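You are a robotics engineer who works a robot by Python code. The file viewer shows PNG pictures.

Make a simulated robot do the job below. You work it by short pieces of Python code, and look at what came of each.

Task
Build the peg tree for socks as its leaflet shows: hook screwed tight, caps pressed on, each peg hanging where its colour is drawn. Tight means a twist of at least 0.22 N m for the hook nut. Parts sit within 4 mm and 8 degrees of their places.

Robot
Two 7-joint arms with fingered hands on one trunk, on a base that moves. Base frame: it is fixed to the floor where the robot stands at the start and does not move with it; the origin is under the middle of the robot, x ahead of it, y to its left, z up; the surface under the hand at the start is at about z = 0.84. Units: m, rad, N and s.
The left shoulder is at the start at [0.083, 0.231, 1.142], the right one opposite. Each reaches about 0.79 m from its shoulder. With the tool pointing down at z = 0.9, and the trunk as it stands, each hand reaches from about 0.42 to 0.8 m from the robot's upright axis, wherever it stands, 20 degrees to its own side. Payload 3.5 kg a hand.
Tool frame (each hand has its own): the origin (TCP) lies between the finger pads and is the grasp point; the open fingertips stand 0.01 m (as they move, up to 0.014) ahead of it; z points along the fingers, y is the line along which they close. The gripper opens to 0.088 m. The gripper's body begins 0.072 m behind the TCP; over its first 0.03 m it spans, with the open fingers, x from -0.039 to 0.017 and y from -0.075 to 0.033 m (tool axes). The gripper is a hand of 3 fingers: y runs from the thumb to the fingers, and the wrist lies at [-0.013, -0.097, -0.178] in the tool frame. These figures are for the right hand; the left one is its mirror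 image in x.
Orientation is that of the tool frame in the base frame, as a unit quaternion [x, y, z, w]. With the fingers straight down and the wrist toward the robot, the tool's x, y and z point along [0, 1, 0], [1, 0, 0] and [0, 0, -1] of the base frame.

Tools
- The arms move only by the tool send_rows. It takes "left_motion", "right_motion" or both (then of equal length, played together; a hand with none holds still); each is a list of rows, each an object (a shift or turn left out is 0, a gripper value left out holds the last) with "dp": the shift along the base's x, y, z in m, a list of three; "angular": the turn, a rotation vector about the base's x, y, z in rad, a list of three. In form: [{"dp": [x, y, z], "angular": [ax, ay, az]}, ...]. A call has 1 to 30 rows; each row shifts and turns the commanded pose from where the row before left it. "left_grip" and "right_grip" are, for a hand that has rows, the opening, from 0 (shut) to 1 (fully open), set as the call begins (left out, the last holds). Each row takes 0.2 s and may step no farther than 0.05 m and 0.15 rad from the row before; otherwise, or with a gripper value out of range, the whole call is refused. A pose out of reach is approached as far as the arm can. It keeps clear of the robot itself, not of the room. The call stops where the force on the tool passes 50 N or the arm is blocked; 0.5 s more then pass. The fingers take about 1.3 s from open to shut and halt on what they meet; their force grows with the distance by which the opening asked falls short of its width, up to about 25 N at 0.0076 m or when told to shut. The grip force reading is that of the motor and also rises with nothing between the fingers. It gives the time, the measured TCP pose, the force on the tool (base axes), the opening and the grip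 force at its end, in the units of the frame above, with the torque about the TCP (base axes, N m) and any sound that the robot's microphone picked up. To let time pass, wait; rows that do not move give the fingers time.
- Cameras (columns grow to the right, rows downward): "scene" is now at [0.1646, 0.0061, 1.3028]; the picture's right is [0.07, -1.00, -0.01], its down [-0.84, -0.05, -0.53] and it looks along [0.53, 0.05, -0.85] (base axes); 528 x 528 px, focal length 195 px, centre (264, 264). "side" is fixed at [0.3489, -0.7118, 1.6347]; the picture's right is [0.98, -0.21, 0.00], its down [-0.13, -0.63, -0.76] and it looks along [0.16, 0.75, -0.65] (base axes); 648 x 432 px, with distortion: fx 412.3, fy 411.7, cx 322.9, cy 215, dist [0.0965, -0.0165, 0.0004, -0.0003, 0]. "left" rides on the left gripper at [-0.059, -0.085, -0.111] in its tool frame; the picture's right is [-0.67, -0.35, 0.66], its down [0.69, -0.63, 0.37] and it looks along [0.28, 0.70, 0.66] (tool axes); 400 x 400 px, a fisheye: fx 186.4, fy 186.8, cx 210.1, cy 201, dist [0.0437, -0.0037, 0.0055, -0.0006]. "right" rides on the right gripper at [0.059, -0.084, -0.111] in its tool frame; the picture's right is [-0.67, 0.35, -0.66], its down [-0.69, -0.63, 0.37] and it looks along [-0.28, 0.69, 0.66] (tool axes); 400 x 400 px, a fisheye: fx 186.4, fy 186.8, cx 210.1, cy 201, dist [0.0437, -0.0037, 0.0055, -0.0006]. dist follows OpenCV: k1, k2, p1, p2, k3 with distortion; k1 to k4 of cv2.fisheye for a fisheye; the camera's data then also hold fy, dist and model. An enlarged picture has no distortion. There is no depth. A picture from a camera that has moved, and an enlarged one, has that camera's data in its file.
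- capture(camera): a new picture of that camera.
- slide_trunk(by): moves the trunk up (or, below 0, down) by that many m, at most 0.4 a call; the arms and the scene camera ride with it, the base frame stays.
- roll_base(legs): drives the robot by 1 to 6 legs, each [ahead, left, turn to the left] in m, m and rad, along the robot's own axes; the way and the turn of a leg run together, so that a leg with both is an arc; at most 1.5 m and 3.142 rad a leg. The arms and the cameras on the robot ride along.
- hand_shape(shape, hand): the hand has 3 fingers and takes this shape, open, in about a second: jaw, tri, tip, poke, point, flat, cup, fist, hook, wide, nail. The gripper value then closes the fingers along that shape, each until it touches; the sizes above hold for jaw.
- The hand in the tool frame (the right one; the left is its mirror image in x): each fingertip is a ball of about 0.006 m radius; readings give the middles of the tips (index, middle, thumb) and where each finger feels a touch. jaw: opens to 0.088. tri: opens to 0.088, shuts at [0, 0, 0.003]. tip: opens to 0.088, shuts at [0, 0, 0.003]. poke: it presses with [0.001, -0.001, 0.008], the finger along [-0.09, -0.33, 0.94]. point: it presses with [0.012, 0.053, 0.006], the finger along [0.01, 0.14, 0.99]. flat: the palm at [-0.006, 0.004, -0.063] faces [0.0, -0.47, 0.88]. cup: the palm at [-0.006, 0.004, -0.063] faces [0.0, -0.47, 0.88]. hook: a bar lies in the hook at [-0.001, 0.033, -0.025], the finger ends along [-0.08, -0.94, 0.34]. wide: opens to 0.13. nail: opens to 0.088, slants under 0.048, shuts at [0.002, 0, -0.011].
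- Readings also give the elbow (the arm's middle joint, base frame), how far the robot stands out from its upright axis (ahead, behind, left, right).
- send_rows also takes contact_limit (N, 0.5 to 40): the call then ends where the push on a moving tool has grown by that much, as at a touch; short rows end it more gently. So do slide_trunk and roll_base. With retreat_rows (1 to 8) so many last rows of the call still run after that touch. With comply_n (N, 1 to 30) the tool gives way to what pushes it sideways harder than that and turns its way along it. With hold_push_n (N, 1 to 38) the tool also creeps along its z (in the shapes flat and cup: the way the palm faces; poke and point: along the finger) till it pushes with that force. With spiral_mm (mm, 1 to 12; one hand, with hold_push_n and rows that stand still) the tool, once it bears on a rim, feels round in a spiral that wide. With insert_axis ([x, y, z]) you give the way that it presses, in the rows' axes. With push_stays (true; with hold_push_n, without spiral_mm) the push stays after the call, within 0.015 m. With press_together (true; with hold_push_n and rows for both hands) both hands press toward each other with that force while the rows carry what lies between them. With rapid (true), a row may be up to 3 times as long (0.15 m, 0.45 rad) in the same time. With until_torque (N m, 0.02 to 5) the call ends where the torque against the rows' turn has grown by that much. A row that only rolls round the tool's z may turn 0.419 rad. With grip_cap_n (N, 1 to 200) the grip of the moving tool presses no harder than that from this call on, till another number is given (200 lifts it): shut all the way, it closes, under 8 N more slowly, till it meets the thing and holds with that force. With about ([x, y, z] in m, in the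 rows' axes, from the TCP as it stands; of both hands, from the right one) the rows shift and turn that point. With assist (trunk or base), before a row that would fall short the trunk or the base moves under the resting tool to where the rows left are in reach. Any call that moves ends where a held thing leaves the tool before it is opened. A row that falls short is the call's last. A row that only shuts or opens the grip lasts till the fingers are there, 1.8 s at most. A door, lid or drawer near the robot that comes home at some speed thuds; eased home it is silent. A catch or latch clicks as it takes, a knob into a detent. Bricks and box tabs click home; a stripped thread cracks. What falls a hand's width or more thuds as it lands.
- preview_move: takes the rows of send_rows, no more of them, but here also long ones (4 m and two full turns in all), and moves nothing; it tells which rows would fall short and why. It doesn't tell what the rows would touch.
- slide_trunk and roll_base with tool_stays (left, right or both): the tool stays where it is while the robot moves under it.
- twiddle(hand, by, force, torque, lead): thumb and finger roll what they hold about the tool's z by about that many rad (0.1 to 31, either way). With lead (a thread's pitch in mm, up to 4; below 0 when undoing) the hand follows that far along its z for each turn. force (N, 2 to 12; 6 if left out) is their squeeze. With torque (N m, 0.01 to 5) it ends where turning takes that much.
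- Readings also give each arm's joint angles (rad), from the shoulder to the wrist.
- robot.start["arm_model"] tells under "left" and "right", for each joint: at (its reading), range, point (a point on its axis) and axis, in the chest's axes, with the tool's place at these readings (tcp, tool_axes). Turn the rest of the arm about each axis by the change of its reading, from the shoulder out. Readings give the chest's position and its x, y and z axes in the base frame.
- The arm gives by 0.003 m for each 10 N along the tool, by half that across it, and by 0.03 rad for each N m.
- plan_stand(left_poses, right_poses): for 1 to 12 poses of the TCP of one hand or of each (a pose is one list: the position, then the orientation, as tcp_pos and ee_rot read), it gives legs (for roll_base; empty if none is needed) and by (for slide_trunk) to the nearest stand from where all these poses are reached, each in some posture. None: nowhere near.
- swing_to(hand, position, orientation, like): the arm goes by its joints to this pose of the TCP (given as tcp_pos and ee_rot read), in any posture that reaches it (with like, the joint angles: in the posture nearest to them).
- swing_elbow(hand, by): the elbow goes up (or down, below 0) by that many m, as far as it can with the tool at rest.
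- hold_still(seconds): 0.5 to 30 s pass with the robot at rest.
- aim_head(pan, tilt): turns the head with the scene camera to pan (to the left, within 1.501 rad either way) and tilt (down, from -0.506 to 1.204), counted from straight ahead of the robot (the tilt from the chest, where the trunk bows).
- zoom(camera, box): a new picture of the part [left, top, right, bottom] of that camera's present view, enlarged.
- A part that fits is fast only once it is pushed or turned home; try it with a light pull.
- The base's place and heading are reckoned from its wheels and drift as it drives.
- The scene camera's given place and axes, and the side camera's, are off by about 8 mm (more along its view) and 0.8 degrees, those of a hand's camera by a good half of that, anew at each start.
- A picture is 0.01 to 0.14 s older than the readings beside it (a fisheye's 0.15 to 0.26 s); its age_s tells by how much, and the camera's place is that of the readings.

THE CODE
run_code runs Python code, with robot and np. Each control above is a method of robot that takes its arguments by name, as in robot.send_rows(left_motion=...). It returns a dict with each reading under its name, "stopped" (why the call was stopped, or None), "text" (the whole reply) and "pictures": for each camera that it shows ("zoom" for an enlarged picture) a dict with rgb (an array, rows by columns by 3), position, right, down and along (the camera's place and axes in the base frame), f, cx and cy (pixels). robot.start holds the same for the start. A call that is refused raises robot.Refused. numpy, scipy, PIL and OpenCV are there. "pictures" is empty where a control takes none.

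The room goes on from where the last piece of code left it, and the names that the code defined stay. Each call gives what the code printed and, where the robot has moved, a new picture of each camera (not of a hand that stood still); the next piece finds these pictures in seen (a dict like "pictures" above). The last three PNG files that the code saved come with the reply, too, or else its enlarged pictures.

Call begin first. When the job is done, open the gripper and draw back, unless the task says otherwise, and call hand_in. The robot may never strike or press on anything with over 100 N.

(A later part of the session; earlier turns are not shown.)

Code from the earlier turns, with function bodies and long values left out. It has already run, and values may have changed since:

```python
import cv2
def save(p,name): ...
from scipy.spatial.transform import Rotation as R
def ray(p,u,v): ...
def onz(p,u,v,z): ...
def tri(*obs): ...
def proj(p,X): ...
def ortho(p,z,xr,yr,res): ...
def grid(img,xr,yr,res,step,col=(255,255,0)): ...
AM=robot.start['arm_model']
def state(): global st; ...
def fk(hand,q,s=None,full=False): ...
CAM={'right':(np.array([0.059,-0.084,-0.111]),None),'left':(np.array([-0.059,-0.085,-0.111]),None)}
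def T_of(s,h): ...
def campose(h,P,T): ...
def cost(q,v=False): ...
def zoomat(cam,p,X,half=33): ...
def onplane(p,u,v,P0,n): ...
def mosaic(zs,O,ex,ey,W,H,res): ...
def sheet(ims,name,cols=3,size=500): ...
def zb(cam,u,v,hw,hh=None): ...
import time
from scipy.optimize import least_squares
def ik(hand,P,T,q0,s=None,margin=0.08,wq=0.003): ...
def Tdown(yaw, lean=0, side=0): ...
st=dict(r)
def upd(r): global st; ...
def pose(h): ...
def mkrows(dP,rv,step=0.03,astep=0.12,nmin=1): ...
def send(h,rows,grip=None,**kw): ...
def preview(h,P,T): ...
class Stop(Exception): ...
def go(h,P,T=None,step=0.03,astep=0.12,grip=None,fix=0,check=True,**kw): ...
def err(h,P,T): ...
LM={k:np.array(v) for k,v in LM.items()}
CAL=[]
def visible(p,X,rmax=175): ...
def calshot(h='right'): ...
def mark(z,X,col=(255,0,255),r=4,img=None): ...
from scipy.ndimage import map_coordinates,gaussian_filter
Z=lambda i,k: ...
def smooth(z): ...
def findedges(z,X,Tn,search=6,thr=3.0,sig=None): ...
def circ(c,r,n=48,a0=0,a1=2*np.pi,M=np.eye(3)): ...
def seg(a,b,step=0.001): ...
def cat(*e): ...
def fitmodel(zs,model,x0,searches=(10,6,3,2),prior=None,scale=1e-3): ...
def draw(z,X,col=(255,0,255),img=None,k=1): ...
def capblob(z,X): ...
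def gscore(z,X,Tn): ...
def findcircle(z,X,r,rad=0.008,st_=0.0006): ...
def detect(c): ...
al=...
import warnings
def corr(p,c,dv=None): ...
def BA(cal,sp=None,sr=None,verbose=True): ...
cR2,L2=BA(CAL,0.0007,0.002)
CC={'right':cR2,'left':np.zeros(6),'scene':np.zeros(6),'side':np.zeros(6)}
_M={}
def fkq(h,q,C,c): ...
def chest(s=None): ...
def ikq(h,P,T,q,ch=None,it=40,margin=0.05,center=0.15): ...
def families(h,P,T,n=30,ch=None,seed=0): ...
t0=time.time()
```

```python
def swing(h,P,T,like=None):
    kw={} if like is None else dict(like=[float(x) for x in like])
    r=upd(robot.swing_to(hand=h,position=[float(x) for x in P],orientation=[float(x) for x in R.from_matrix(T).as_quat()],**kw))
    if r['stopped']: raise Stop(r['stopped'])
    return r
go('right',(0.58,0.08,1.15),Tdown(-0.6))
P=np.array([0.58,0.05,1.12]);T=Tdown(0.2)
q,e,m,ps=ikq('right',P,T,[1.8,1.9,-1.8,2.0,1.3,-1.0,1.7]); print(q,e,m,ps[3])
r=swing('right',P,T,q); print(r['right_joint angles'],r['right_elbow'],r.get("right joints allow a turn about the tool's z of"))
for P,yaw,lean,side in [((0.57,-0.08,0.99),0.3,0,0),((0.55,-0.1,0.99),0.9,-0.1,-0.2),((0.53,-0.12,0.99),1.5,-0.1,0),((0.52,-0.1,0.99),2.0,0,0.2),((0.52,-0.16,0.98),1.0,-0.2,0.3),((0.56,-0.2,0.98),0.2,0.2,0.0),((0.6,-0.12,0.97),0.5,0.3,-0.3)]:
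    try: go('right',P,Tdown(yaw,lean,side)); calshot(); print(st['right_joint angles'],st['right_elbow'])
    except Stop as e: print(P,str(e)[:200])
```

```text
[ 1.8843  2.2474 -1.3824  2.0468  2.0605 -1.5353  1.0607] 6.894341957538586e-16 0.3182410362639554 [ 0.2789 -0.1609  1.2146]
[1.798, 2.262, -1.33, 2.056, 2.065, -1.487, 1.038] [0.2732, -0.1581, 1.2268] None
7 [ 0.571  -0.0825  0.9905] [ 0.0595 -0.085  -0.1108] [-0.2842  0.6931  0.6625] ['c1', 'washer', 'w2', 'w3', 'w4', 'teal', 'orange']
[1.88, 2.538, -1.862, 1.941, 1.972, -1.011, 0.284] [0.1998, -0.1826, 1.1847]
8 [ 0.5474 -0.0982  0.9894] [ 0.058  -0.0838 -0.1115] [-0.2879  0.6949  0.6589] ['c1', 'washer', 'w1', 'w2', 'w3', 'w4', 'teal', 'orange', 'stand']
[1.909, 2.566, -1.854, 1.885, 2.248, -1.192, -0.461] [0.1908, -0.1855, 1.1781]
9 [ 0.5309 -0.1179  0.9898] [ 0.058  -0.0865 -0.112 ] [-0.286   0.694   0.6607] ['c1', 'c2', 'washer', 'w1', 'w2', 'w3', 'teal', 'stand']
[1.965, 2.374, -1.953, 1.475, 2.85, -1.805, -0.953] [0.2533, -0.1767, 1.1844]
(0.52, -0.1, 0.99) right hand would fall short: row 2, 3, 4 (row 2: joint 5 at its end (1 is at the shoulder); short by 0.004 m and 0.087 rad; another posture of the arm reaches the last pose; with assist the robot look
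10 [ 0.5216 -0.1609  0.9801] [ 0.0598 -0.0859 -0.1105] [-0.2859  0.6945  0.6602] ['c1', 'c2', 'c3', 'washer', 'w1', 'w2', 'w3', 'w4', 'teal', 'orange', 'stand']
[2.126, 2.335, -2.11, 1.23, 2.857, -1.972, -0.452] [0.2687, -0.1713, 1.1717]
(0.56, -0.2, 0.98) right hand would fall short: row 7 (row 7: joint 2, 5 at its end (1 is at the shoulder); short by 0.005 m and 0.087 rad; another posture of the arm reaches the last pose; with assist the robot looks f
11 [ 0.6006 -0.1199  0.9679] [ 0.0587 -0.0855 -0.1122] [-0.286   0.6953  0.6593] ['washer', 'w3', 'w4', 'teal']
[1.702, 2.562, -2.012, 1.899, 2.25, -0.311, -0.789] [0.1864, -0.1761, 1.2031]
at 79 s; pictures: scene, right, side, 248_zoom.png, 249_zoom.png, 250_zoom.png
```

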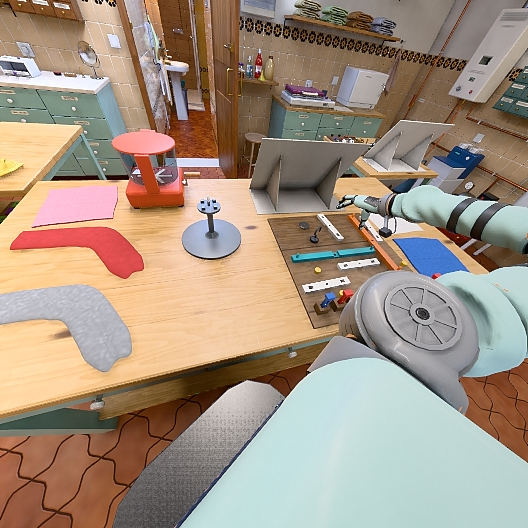

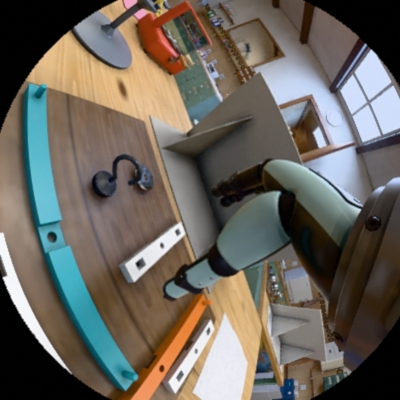

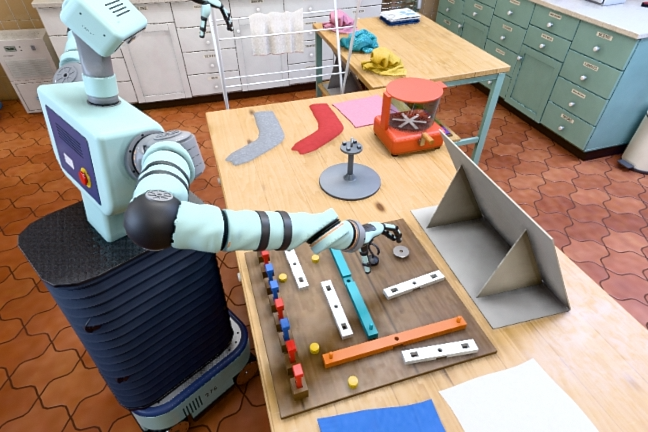

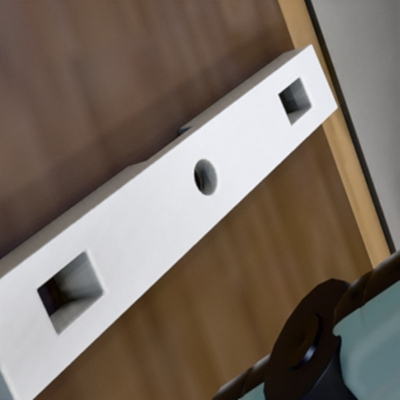

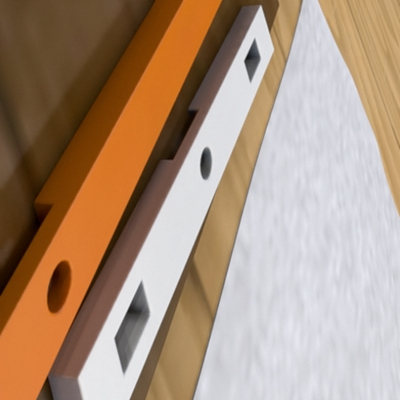

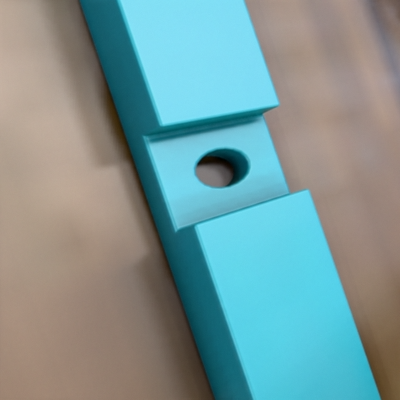

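```python
def detect(c):
    out={};ims=[]
    for k,z0 in c['z'].items():
        if k=='stand' or k[0]=='c': continue
        z=corr(z0,CC[c['h']])
        X,r,info=findcircle(z,LM[k],0.0048 if k!='washer' else 0.0045,rad=0.004,st_=0.0004)
        if not info['inl']>=0.75 or abs(r-0.0047)>0.0004: continue
        uv=proj(z,X); img=draw(z,circ(X,r)[0]); cv2.putText(img,'%.2f'%(r*1e3),(int(uv[0])-20,int(uv[1])+44),0,0.4,(255,0,0))
        out[k]=uv; pad=cv2.copyMakeBorder(img,50,50,50,50,0); u,v=np.clip(uv.astype(int),0,399); cr=pad[v:v+100,u:u+100].copy(); cv2.putText(cr,k,(2,10),0,0.4,(0,255,0)); ims.append(cr)
    c['obs']={**{k:v for k,v in c.get('obs',{}).items() if k[0]=='c'},**out}; return ims
al=[]
for i,c in enumerate(CAL):
    ims=detect(c); al+=ims+[np.zeros((100,100,3),np.uint8)]*(7-len(ims))
sheet(al,'a.png',cols=14)
cR2,L2=BA(CAL,0.0005,0.001)
```

```text
rms 0.3777428487660739 c [3.3133 2.4251 3.6434] [-0.1463 -0.5057  0.2668] sd [0.4703 0.2852 0.638 ] [0.0659 0.043  0.0758]
[[ 0.16 -0.21 -0.08  0.01  0.02 -0.01]
 [ 0.08 -0.52  0.1  -0.01 -0.01 -0.02]
 [-0.03  0.73  0.44  0.01 -0.01 -0.04]
 [ 0.01 -0.35 -0.8  -0.    0.04  0.03]
 [-0.45  0.43 -0.07  0.01  0.01 -0.04]
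 [ 0.16 -0.02 -0.54 -0.01 -0.02  0.  ]
 [ 0.28  0.29 -0.9   0.07 -0.04  0.01]
 [ 0.19 -0.23  0.75 -0.01 -0.06  0.04]
 [-0.82  0.29  0.17  0.01  0.05  0.13]
 [-0.6   0.26  0.19  0.02  0.01  0.  ]
 [ 0.49 -0.5   0.4  -0.01 -0.01 -0.06]
 [ 0.53 -0.17  0.35 -0.02 -0.03 -0.02]]
c1 [0.4745 0.0027 0.8564]
c2 [ 0.3835 -0.0419  0.8563]
orange [ 0.5914 -0.2665  0.8648]
teal [ 0.5373 -0.0873  0.8568]
w1 [ 0.4194 -0.0066  0.8611]
w2 [ 0.4886 -0.1561  0.8612]
w3 [ 0.6881 -0.1314  0.8609]
w4 [ 0.6698 -0.308   0.8608]
washer [ 0.6962 -0.0248  0.8611]
at 79 s; pictures: a.png
```

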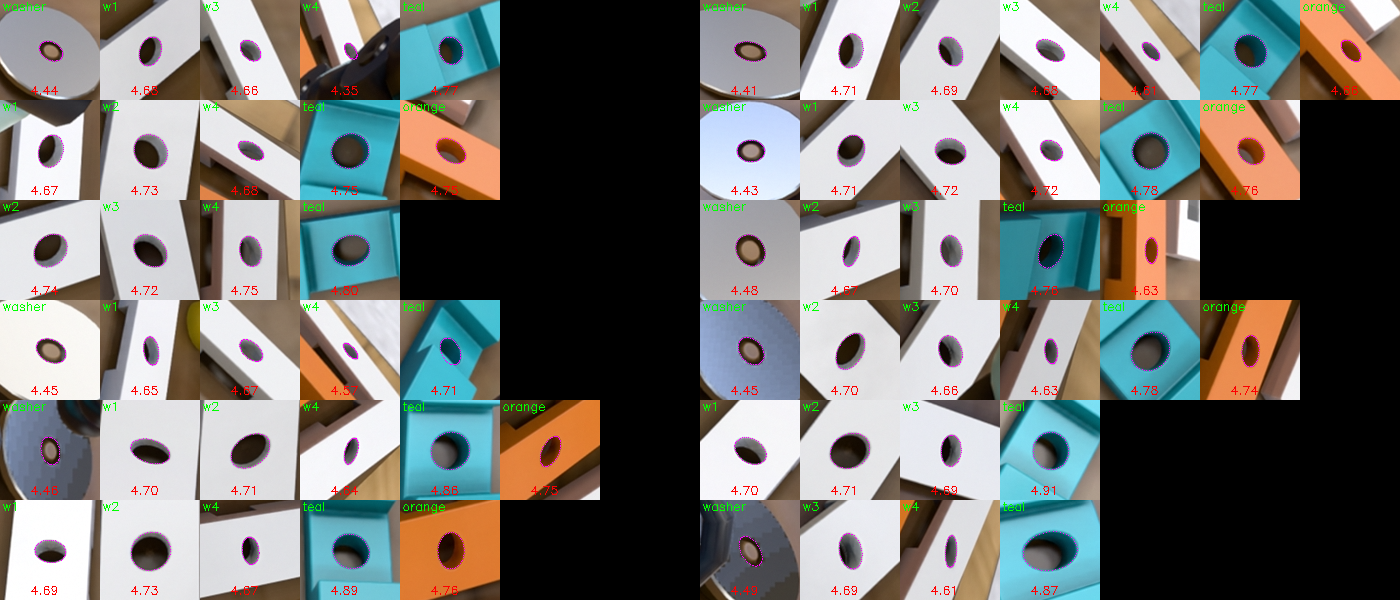

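```python
CAL[0]['obs'].pop('w4',None)
cR2,L2=BA(CAL,0.0005,0.001,verbose=False); CC['right']=cR2; LM.update(L2)
# nominal mounts averaged over the views
cp=np.mean([c['pose'][1].T@(c['p']['position']-c['pose'][0]) for c in CAL],0)
cm=R.from_matrix([c['pose'][1].T@np.array([c['p']['right'],c['p']['down'],c['p']['along']]).T for c in CAL]).mean().as_matrix()
print(cp,cm); CAM['right']=(cp,cm); CAM['left']=(cp*[-1,1,1],np.diag([-1,1,1])@cm@np.diag([-1,1,1]))
def cap(cam): return corr(robot.capture(camera=cam)['pictures'][cam],CC[cam])
def zat(cam,p,X,half=None):
    H,W=p['rgb'].shape[:2]; hw=half or W/12; hh=hw*H/W
    u,v=proj(p,np.array(X)); u=min(max(u,hw),W-hw); v=min(max(v,hh),H-hh)
    return corr(robot.zoom(camera=cam,box=[int(round(u-hw)),int(round(v-hh)),int(round(u+hw)),int(round(v+hh))])['pictures']['zoom'],CC[cam])
def lookpose(h,X,T,dist,uv):
    c=corr(campose(h,np.zeros(3),T),CC[h]); o,d=ray(c,*uv); return np.array(X)-o-d*dist
X=np.array([0.66,0.315,0.975]); SV=[]
go('right',(0.56,-0.05,1.08),Tdown(0.3))
for yaw,lean in((0.5,-0.2),(-0.3,-0.3),(1.1,0.0)):
    T=Tdown(yaw,lean); P=lookpose('right',X,T,0.22,(150,220)); print(P)
    try:
        go('right',np.r_[P[:2],1.1],T); go('right',P,T); upd(robot.hold_still(seconds=0.5))
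        p=cap('right'); SV.append((p,zat('right',p,X,40))); print(st['right_joint angles'])
    except Stop as e: print(str(e)[:200])
sheet([mark(z,X) for p,z in SV],'a.png')
```

```text
rms 0.3196430166219832 c [3.3491 2.447  3.6447] [-0.1359 -0.5092  0.2585] sd [0.4712 0.2858 0.638 ] [0.0662 0.0434 0.0759]
[ 0.059  -0.0847 -0.1115] [[-0.6696 -0.6854 -0.2862]
 [ 0.3481 -0.63    0.6942]
 [-0.6561  0.3653  0.6604]]
Traceback (most recent call last):
  File "code29", line 16, in <module>
    go('right',(0.56,-0.05,1.08),Tdown(0.3))
    ~~^^^^^^^^^^^^^^^^^^^^^^^^^^^^^^^^^^^^^^
  File "code20", line 8, in go
    if 'every row is in reach' not in pv['text']: raise Stop(pv['text'])
                                                  ^^^^^^^^^^^^^^^^^^^^^^
Stop: right hand would fall short: row 2, 3 (row 2: joint 2 at its end (1 is at the shoulder); short by 0.006 m and 0.017 rad; another posture of the arm reaches the last pose; with assist the robot looks for a place from which the rows are in reach)
right fingertips at the last pose, as now bent (base frame): [[0.603, -0.031, 1.079], [0.609, -0.044, 1.078], [0.51, -0.064, 1.08]]
at 79 s; pictures: scene, side
```

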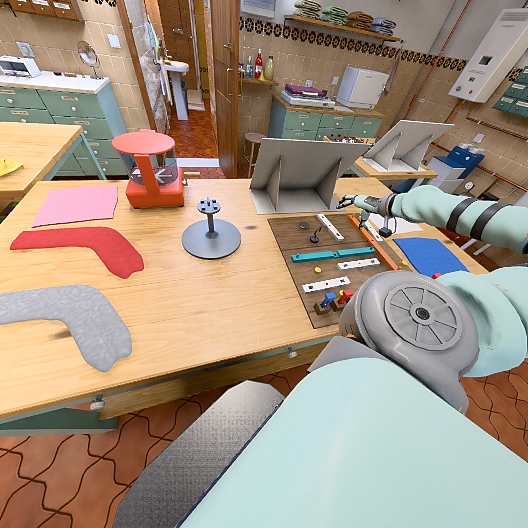

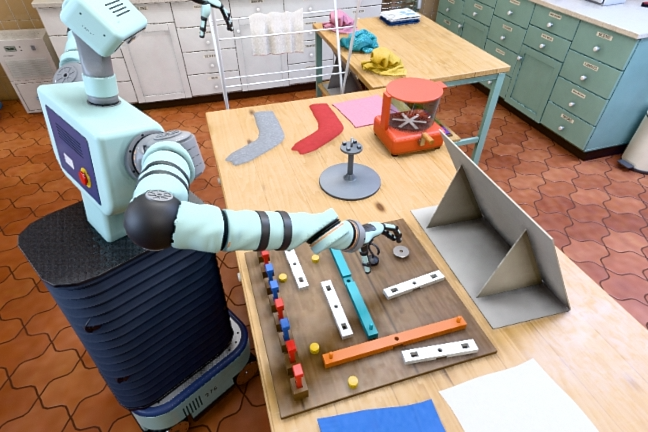

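```python
go('right',(0.63,0.03,1.08),Tdown(0.4))
for yaw,lean in((0.5,-0.2),(-0.3,-0.3),(1.1,0.0)):
    T=Tdown(yaw,lean); P=lookpose('right',X,T,0.22,(150,220)); print(P)
    try:
        go('right',np.r_[P[:2],1.1],T); go('right',P,T); upd(robot.hold_still(seconds=0.5))
        p=cap('right'); SV.append((p,zat('right',p,X,40))); print(st['right_joint angles'])
    except Stop as e: print(str(e)[:200])
sheet([mark(z,X) for p,z in SV],'a.png')
```

```text
[0.668  0.2881 1.0589]
[1.302, 1.216, -0.592, 1.513, 1.932, -2.007, 1.216]
[0.6543 0.2881 1.0591]
[1.543, 1.234, -0.942, 1.485, 2.145, -2.293, 2.224]
[0.6742 0.2826 1.0561]
[1.079, 1.173, -0.272, 1.48, 1.981, -1.799, 0.422]
at 92 s; pictures: scene, right, side, a.png
```

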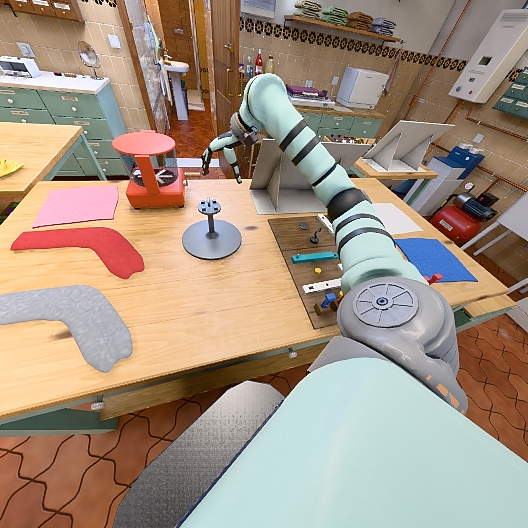

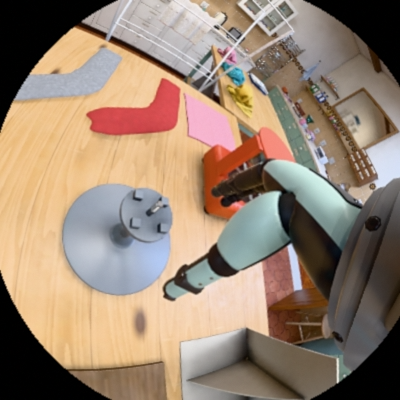

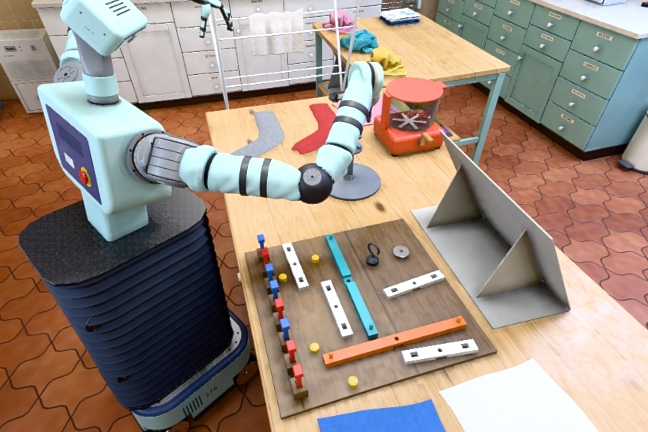

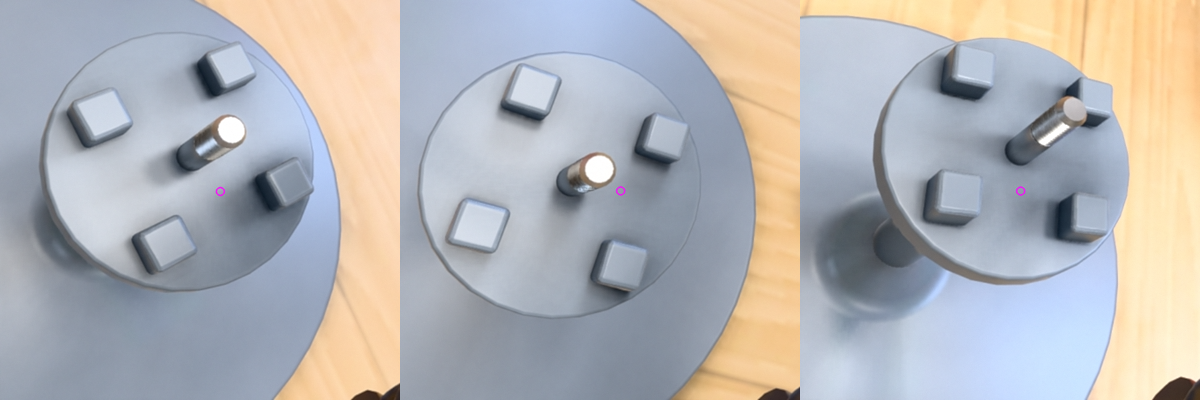

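```python
zs=[z for p,z in SV]
tip,e=tri((zs[0],231,131),(zs[1],199,170),(zs[2],273,111)); print('tip',tip,e)
bot,e=tri((zs[0],189,159),(zs[1],170,182),(zs[2],219,152)); print('bot',bot,e)
for z,l in zip(zs,[[(102,114),(231,65),(289,182),(168,242)],[(133,89),(265,136),(223,263),(79,222)],[(172,68),(293,99),(288,215),(156,195)]]):
    print([np.round((onz(z,*uv,bot[2]+0.008)-tip)[:2]*1e3,1) for uv in l])
print(st['right_elbow'])
zsc=zat('scene',cap('scene'),tip-[0,0,0.05]); zsd=zat('side',cap('side'),tip-[0,0,0.05])
sheet([mark(zsc,[tip,bot]),mark(zsd,[tip,bot])],'a.png')
```

```text
tip [0.6578 0.3261 1.004 ] [0.0006, 0.0002, 0.0006]
bot [0.6576 0.3263 0.9723] [0.0012, 0.0005, 0.0011]
[array([-19.1,  15.5]), array([15.1, 18.7]), array([ 18.3, -15.4]), array([-15.6, -18.4])]
[array([15.6, 19.1]), array([ 18.9, -14.8]), array([-14.8, -18.2]), array([-17.8,  16. ])]
[array([-18. ,  15.7]), array([16.1, 19. ]), array([ 19.4, -15. ]), array([-14.9, -18.5])]
[0.4685, 0.0098, 1.0932]
at 92 s; pictures: a.png
```

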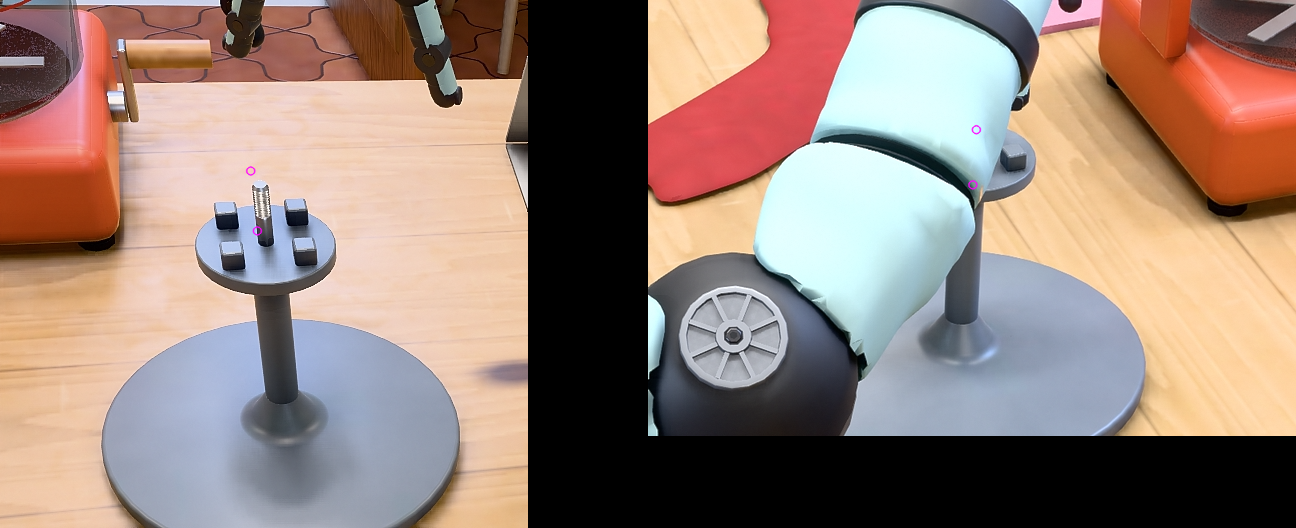

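```python
def Rz(a): return R.from_euler('z',a).as_matrix()
def rect(cx,cy,z,a,b,step=0.001,inset=0.0007):
    return cat(seg((cx-a+inset,cy-b,z),(cx+a-inset,cy-b,z),step),seg((cx-a+inset,cy+b,z),(cx+a-inset,cy+b,z),step),seg((cx-a,cy-b+inset,z),(cx-a,cy+b-inset,z),step),seg((cx+a,cy-b+inset,z),(cx+a,cy+b-inset,z),step))
def seg(a,b,step=0.001,n=None):
    a=np.array(a,float);b=np.array(b,float);L=np.linalg.norm(b-a);n=n or max(2,int(round(L/step))); t=(np.arange(n)+0.5)/n
    return a+t[:,None]*(b-a),np.tile((b-a)/L,(n,1))
def rectn(cx,cy,z,a,b,na,nb,inset=0.0008):
    return cat(seg((cx-a+inset,cy-b,z),(cx+a-inset,cy-b,z),n=na),seg((cx-a+inset,cy+b,z),(cx+a-inset,cy+b,z),n=na),seg((cx-a,cy-b+inset,z),(cx-a,cy+b-inset,z),n=nb),seg((cx+a,cy-b+inset,z),(cx+a,cy+b-inset,z),n=nb))
def place(E,P,M): return E[0]@M.T+P,E[1]@M.T
def mstand(x,z):
    E=cat(circ((0,0,0),x[4],72),circ((0,0,x[5]),x[6],24),*[rectn(a*x[7],b*x[7],x[8],x[9],x[9],6,6,0.0015) for a in(-1,1) for b in(-1,1)])
    return place(E,x[:3],Rz(x[3]))
x,info=fitmodel(zs,mstand,[0.6578,0.3262,0.971,0.1,0.035,0.033,0.003,0.017,0.009,0.0045]); print(x*1e3,info)
STAND=x.copy()
sheet([draw(z,mstand(x,z)[0],k=1) for z in zs],'a.png')
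go('right',(0.66,0.2,1.08),Tdown(0.2))
TV=[]
for P,yaw in(((0.56,0.02,0.95),0.1),((0.56,-0.17,0.95),0.3)):
    try:
        go('right',np.array(P)+[0.03,0,0.05],Tdown(yaw)); go('right',P,Tdown(yaw)); upd(robot.hold_still(seconds=0.5)); print(st['right_joint angles'],st['right_elbow'])
        p=cap('right'); TV.append([zat('right',p,LM['teal']+Rz(0.08)@[0,d,0.008],45) for d in(0.14,0.07,0,-0.07,-0.14) if visible(p,LM['teal']+[0,d,0],185)])
    except Stop as e: print(str(e)[:200])
sheet([z for l in TV for z in l],'b.png',cols=4)
```

```text
[658.0293 326.2991 969.4546  97.1511  34.2999  35.7765   2.9642  16.7651  11.562    4.663 ] {'inl': 0.6, 'n': 344, 'med': 0.58}
[0.691, 2.416, -1.117, 2.265, 1.26, -0.447, 1.382] [0.2633, -0.105, 1.3126]
[1.491, 2.478, -1.934, 1.7, 2.515, -0.66, -0.466] [0.206, -0.1696, 1.2336]
at 100 s; pictures: scene, right, side, a.png, b.png
```

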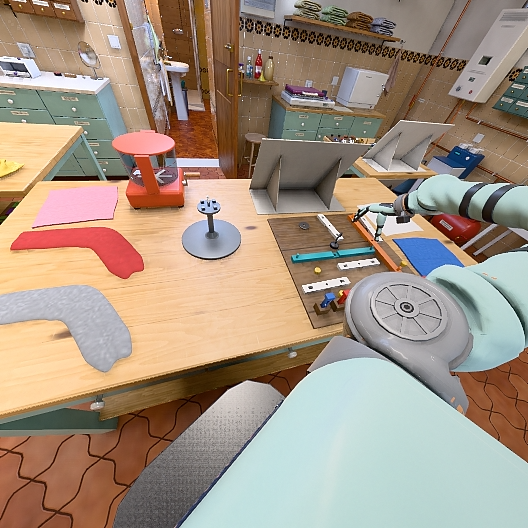

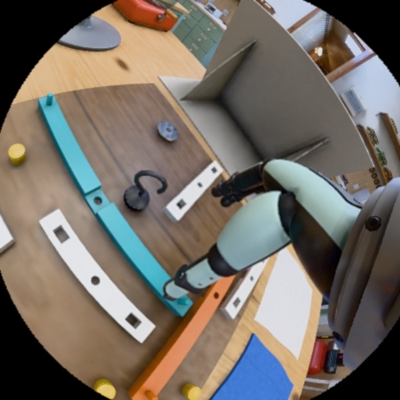

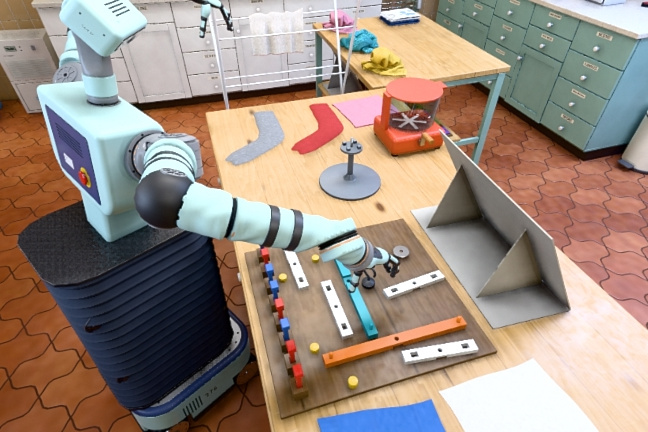

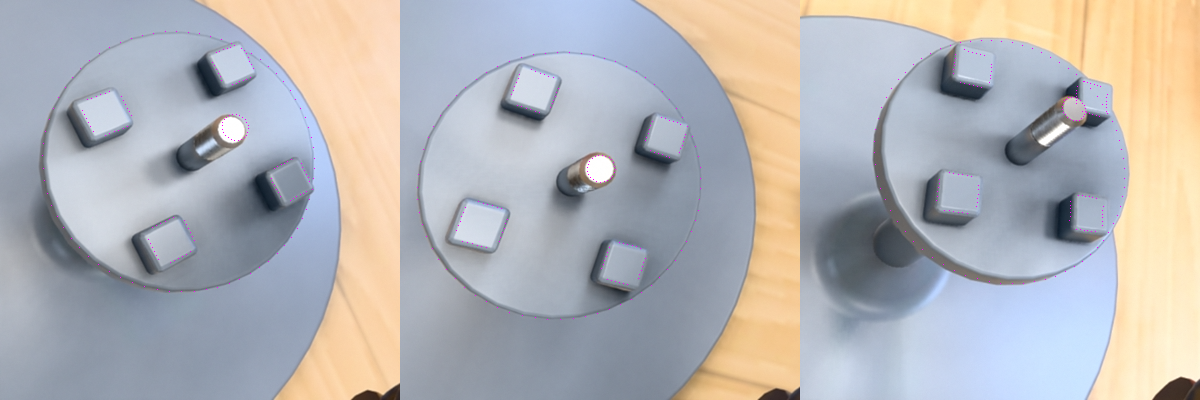

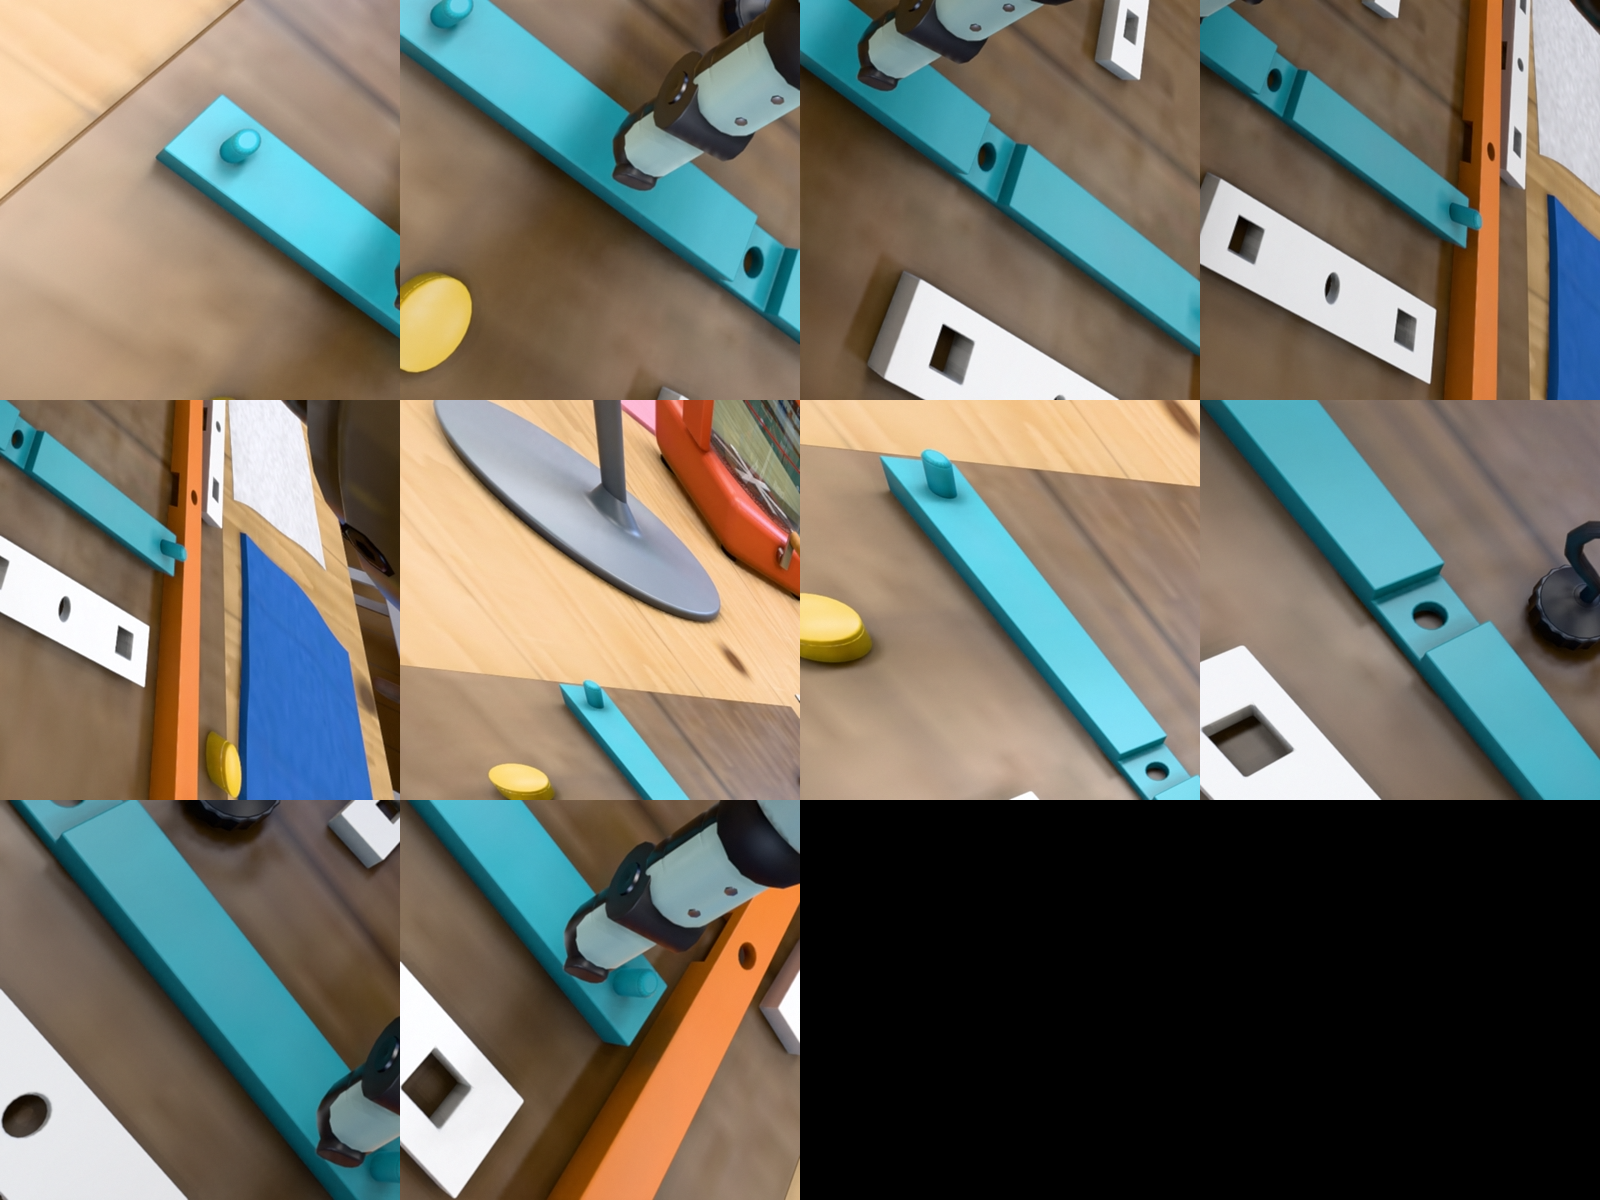

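```python
zt=[z for l in TV for z in l]
print('teal corners',[onz(zt[0],*uv,0.865)-LM['teal'] for uv in ((222,96),(159,155))],[onz(zt[9],*uv,0.865)-LM['teal'] for uv in ((267,185),(227,243))])
print('stud tip',tri((zt[0],246,142),(zt[6],136,57)),tri((zt[3],275,219),(zt[9],241,183)))
def barE(L,W,N=0,hole=0.00475,hz=0):
    if N: e=[rectn(s*(L+N)/2,0,0,(L-N)/2,W,50,10) for s in(-1,1)]
    else: e=[rectn(0,0,0,L,W,100,10)]
    return cat(*e,circ((0,0,hz),hole,32))
def mteal(x,z): return place(barE(x[4],x[5],x[6],hz=-0.008),x[:3],Rz(x[3]))
zz=zt+[corr(c['z']['teal'],CC['right']) for c in CAL if 'teal' in c['obs']]
x,info=fitmodel(zz,mteal,[*LM['teal'][:2],0.865,np.pi/2+0.065,0.155,0.011,0.0115],searches=(12,8,4,2)); print('teal',x*1e3,info); TEAL=x
ims=[draw(z,mteal(x,z)[0]) for z in (zt[0],zt[2],zt[7],zt[9])]
def whiteE(L=0.075,W=0.011,S=0.053,a=0.008,b=0.006):
    return cat(rectn(0,0,0,L,W,60,10),circ((0,0,0),0.0047,32),*[rectn(s*S,0,0,a,b,10,8) for s in(-1,1)])
WH={}
for k,yaw in (('w1',np.pi/2+0.115),('w2',np.pi/2+0.085),('w3',0.19),('w4',-0.01)):
    zz=[corr(c['z'][k],CC['right']) for c in CAL if k in c['obs']]
    m=lambda x,z: place(whiteE(*x[4:]),x[:3],Rz(x[3]))
    x,info=fitmodel(zz,m,[*LM[k],yaw,0.075,0.011,0.053,0.008,0.006],searches=(10,6,4,2)); print(k,x*1e3,info); WH[k]=x
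    ims.append(draw(zz[1],m(x,zz[1])[0]))
zz=[corr(c['z']['orange'],CC['right']) for c in CAL if 'orange' in c['obs']]
m=lambda x,z: place(barE(TEAL[4],x[4]),x[:3],Rz(x[3]))
x,info=fitmodel(zz,m,[*LM['orange'],0.075,0.011],searches=(10,6,4,2)); print('orange',x*1e3,info); ORA=x
ims+=[draw(z,m(x,z)[0]) for z in zz[:4]]
sheet(ims,'a.png',cols=4)
```

```text
teal corners [array([0.0005, 0.16  , 0.0081]), array([-0.0224,  0.1586,  0.0081])] [array([ 0.0208, -0.1581,  0.0081]), array([-0.0006, -0.1586,  0.0081])]
stud tip (array([0.5287, 0.0577, 0.879 ]), [0.0001, 0.0001]) (array([ 0.5465, -0.2312,  0.8777]), [0.0008, 0.0008])
teal [ 537.4854  -87.4336  864.7414 1633.2652  159.13     10.8691   11.4482] {'inl': 0.22, 'n': 1345, 'med': 0.73}
w1 [ 420.2855   -7.8396  862.642  1684.5056   77.4419   11.8784   54.4694    7.8231    5.2544] {'inl': 0.47, 'n': 912, 'med': 0.55}
w2 [ 488.1977 -156.642   859.9991 1650.9697   78.3837   11.984    54.8004    7.4609    5.3377] {'inl': 0.36, 'n': 712, 'med': 0.49}
w3 [ 688.462  -131.7782  860.7035  178.3916   77.5944   12.0218   54.7398    7.8513    5.3068] {'inl': 0.48, 'n': 1056, 'med': 0.37}
w4 [ 668.648  -306.0143  863.5101  -31.9455   77.0939   11.8402   54.4579    7.8039    5.2728] {'inl': 0.52, 'n': 1138, 'med': 0.46}
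orange [ 591.3932 -265.8833  865.7721   70.9386   10.9619] {'inl': 0.24, 'n': 424, 'med': 0.7}
at 100 s; pictures: a.png
```

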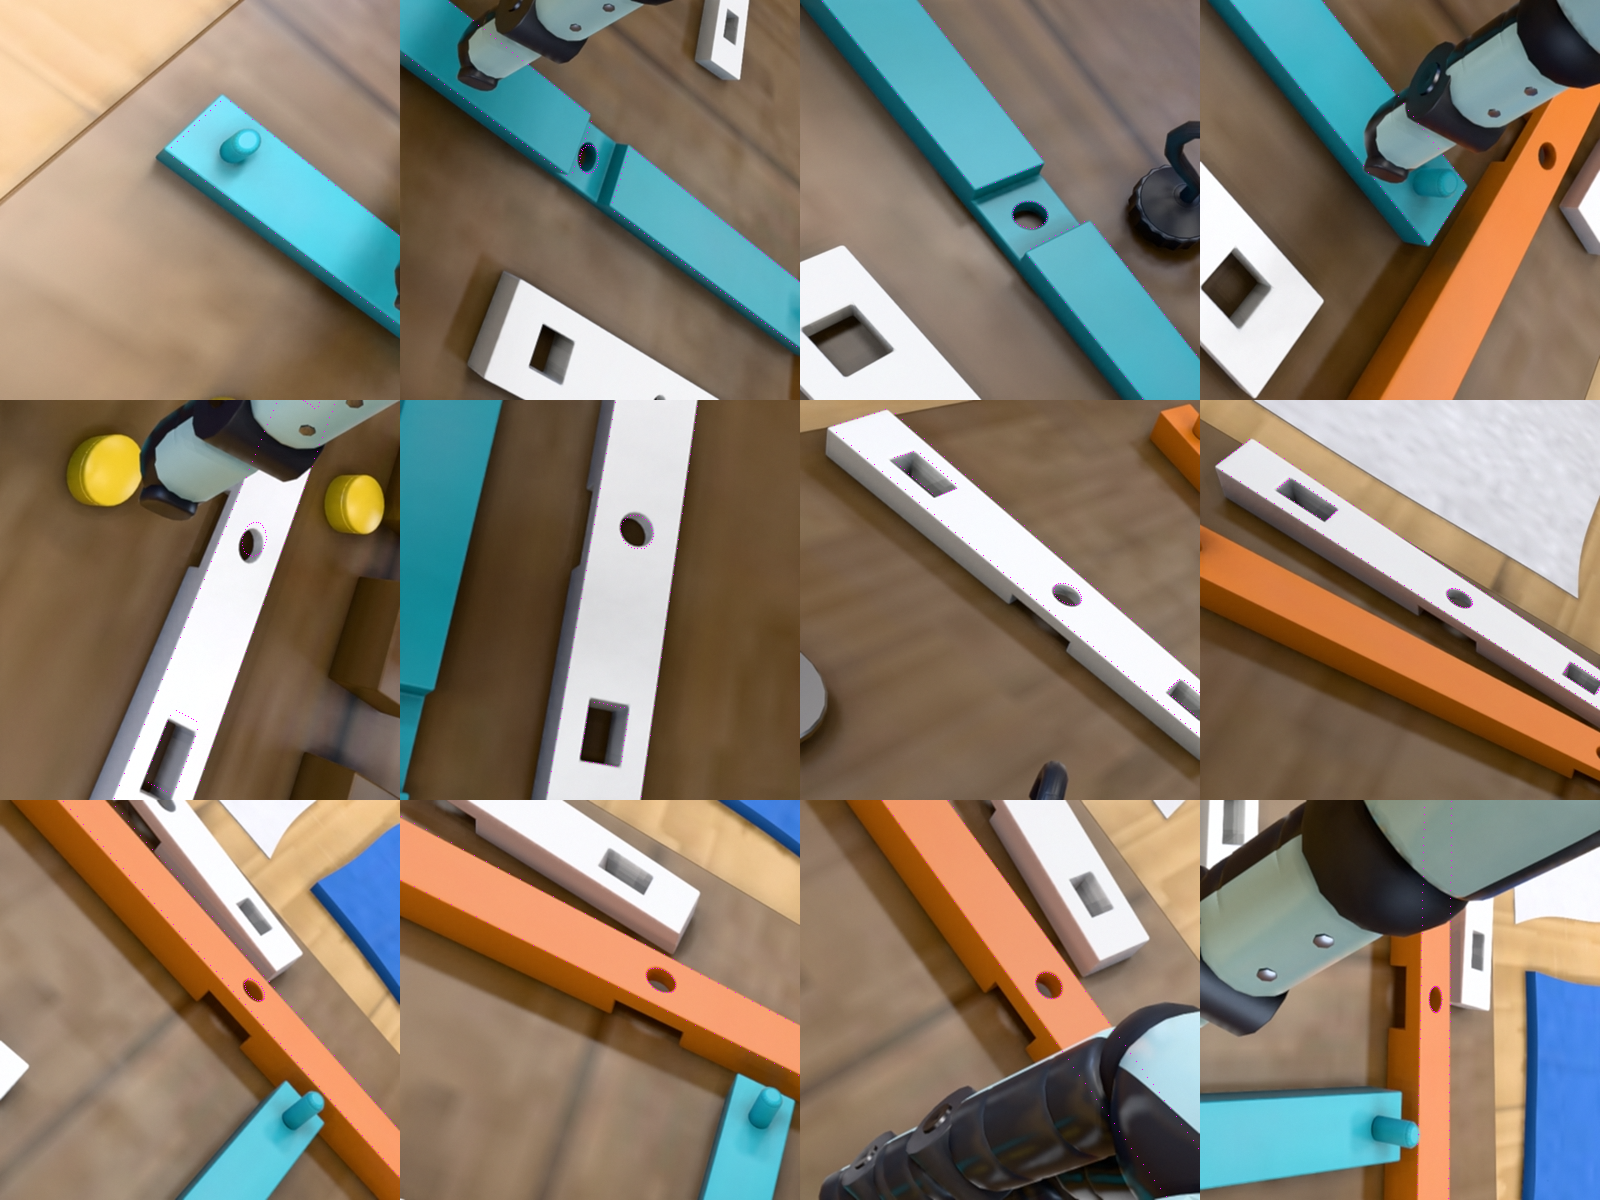

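```python
def still(h,grip=None,n=1,**kw): return send(h,[dict(dp=[0,0,0])]*n,grip,**kw)
def setgrip(h,w,**kw):
    r=still(h,min(1,max(0,w/0.088)),**kw); return r
def show(h='right'):
    print('tcp',st[h+'_tcp_pos'],'F',st[h+'_force'],'Tq',st[h+'_ft_torque'],'w',st[h+'_grip_width'],'gf',st[h+'_gripper_force'],'tips',st[h+'_fingertips'],'q',st[h+'_joint angles'],'elbow',st[h+'_elbow'],'stop',st['stopped'])
    for l in st['text'].split('\n'):
        if any(w in l for w in('touch','sound','heard','allow','mean')): print('  ',l)
TRAY=0.849
yaw=TEAL[3]-np.pi/2; T=Tdown(yaw); Pg=np.array([*TEAL[:2],0.8645])-0.04*T[:,0]
go('right',Pg+[0,0,0.08],T)
for w in (0.022,0.036):
    setgrip('right',w); show()
print(preview('right',Pg,T)['text'])
```

```text
tcp [0.542, -0.1251, 0.9453] F [0.8, -0.2, 0.7] Tq [0.0, -0.02, -0.02] w 0.0224 gf 0.0 tips [[0.005, 0.0154, 0.0032], [-0.0088, 0.0157, 0.0023], [-0.0002, -0.0159, 0.002]] q [0.956, 2.512, -1.648, 2.019, 2.206, -0.236, 0.03] elbow [0.2164, -0.1308, 1.3031] stop None
   left_mean force: [-0.04, -0.1, 0.02]
   right_mean force: [-0.11, 0.04, -0.02]
   right joints allow a turn about the tool's z of: [0.0, -1.745]
tcp [0.542, -0.1251, 0.9453] F [-1.2, 0.3, -0.7] Tq [0.0, -0.01, 0.05] w 0.0352 gf 0.2 tips [[0.0043, 0.0244, 0.0038], [-0.0092, 0.0239, 0.0029], [0.0006, -0.0243, 0.0024]] q [0.956, 2.512, -1.648, 2.019, 2.206, -0.236, 0.03] elbow [0.2164, -0.1308, 1.3031] stop None
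   left_mean force: [-0.26, -0.01, -0.12]
   right_mean force: [-0.05, -0.02, 0.24]
   right joints allow a turn about the tool's z of: [0.0, -1.745]
every row is in reach
right fingertips at the last pose, as now bent (base frame): [[0.563, -0.123, 0.86], [0.564, -0.137, 0.861], [0.515, -0.131, 0.863]]
at 104 s; pictures: scene, right, side
```

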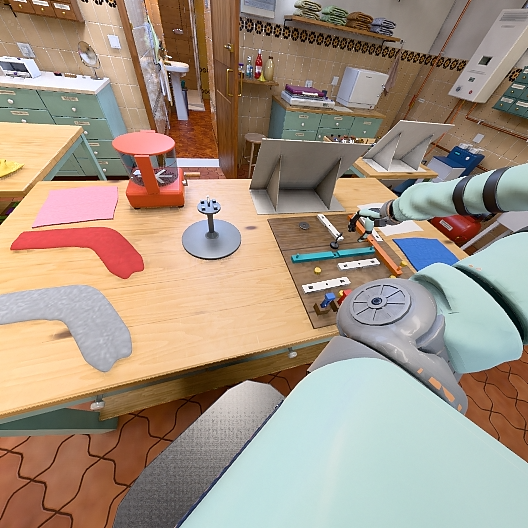

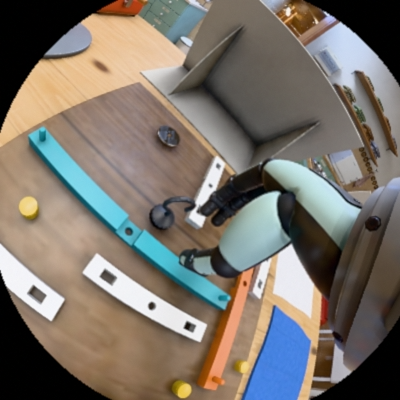

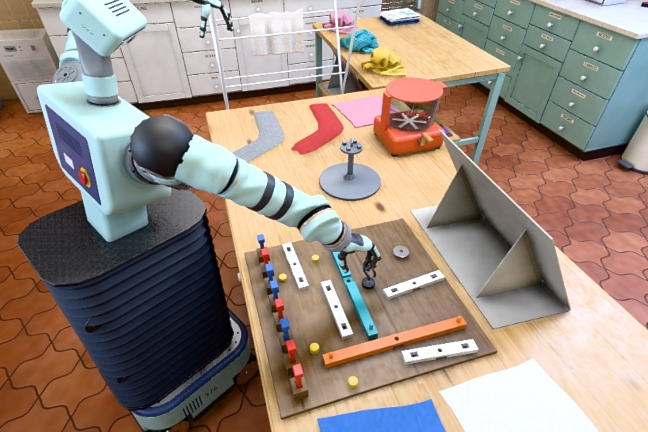

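```python
p=cap('right'); sc=cap('scene'); sd=cap('side')
Xh=onz(p,162,217,0.858); print(Xh)
a=zat('right',p,Xh+[0,0,0.03],50); b=zat('scene',sc,Xh+[0,0,0.03]); c=zat('side',sd,Xh+[0,0,0.03])
sheet([mark(z,[Xh+[0,0,d] for d in(0,0.02,0.04,0.06,0.08,0.1)],r=2) for z in (a,b,c)],'a.png')
i=CAL[1]; z=corr(i['p'],CC['right']); z6=corr(CAL[6]['p'],CC['right']); z11=corr(CAL[11]['p'],CC['right'])
print('old base',tri((z,99,198),(z6,155,229),(z11,104,183)))
print('old top',tri((z6,174,208),(z11,125,156)))
setgrip('right',0.022); p=cap('right'); P,T0=pose('right'); z=zat('right',p,P,45)
tips=P+np.array(st['right_fingertips'])@T0.T
img=z['rgb'].copy()
for t in tips:
    d=t-z['position']; d/=np.linalg.norm(d); u=np.cross(d,[0,0,1]); u/=np.linalg.norm(u); img=draw(z,circ(t,0.006,60,M=np.array([u,np.cross(d,u),d]).T)[0],img=img)
save(cv2.resize(img,None,fx=2,fy=2),'b.png')
```

```text
[ 0.5806 -0.1048  0.858 ]
old base (array([ 0.6143, -0.0355,  0.8582]), [0.0013, 0.0018, 0.0008])
old top (array([ 0.6142, -0.0311,  0.9137]), [0.0119, 0.0119])
at 105 s; pictures: scene, right, side, a.png, b.png
```

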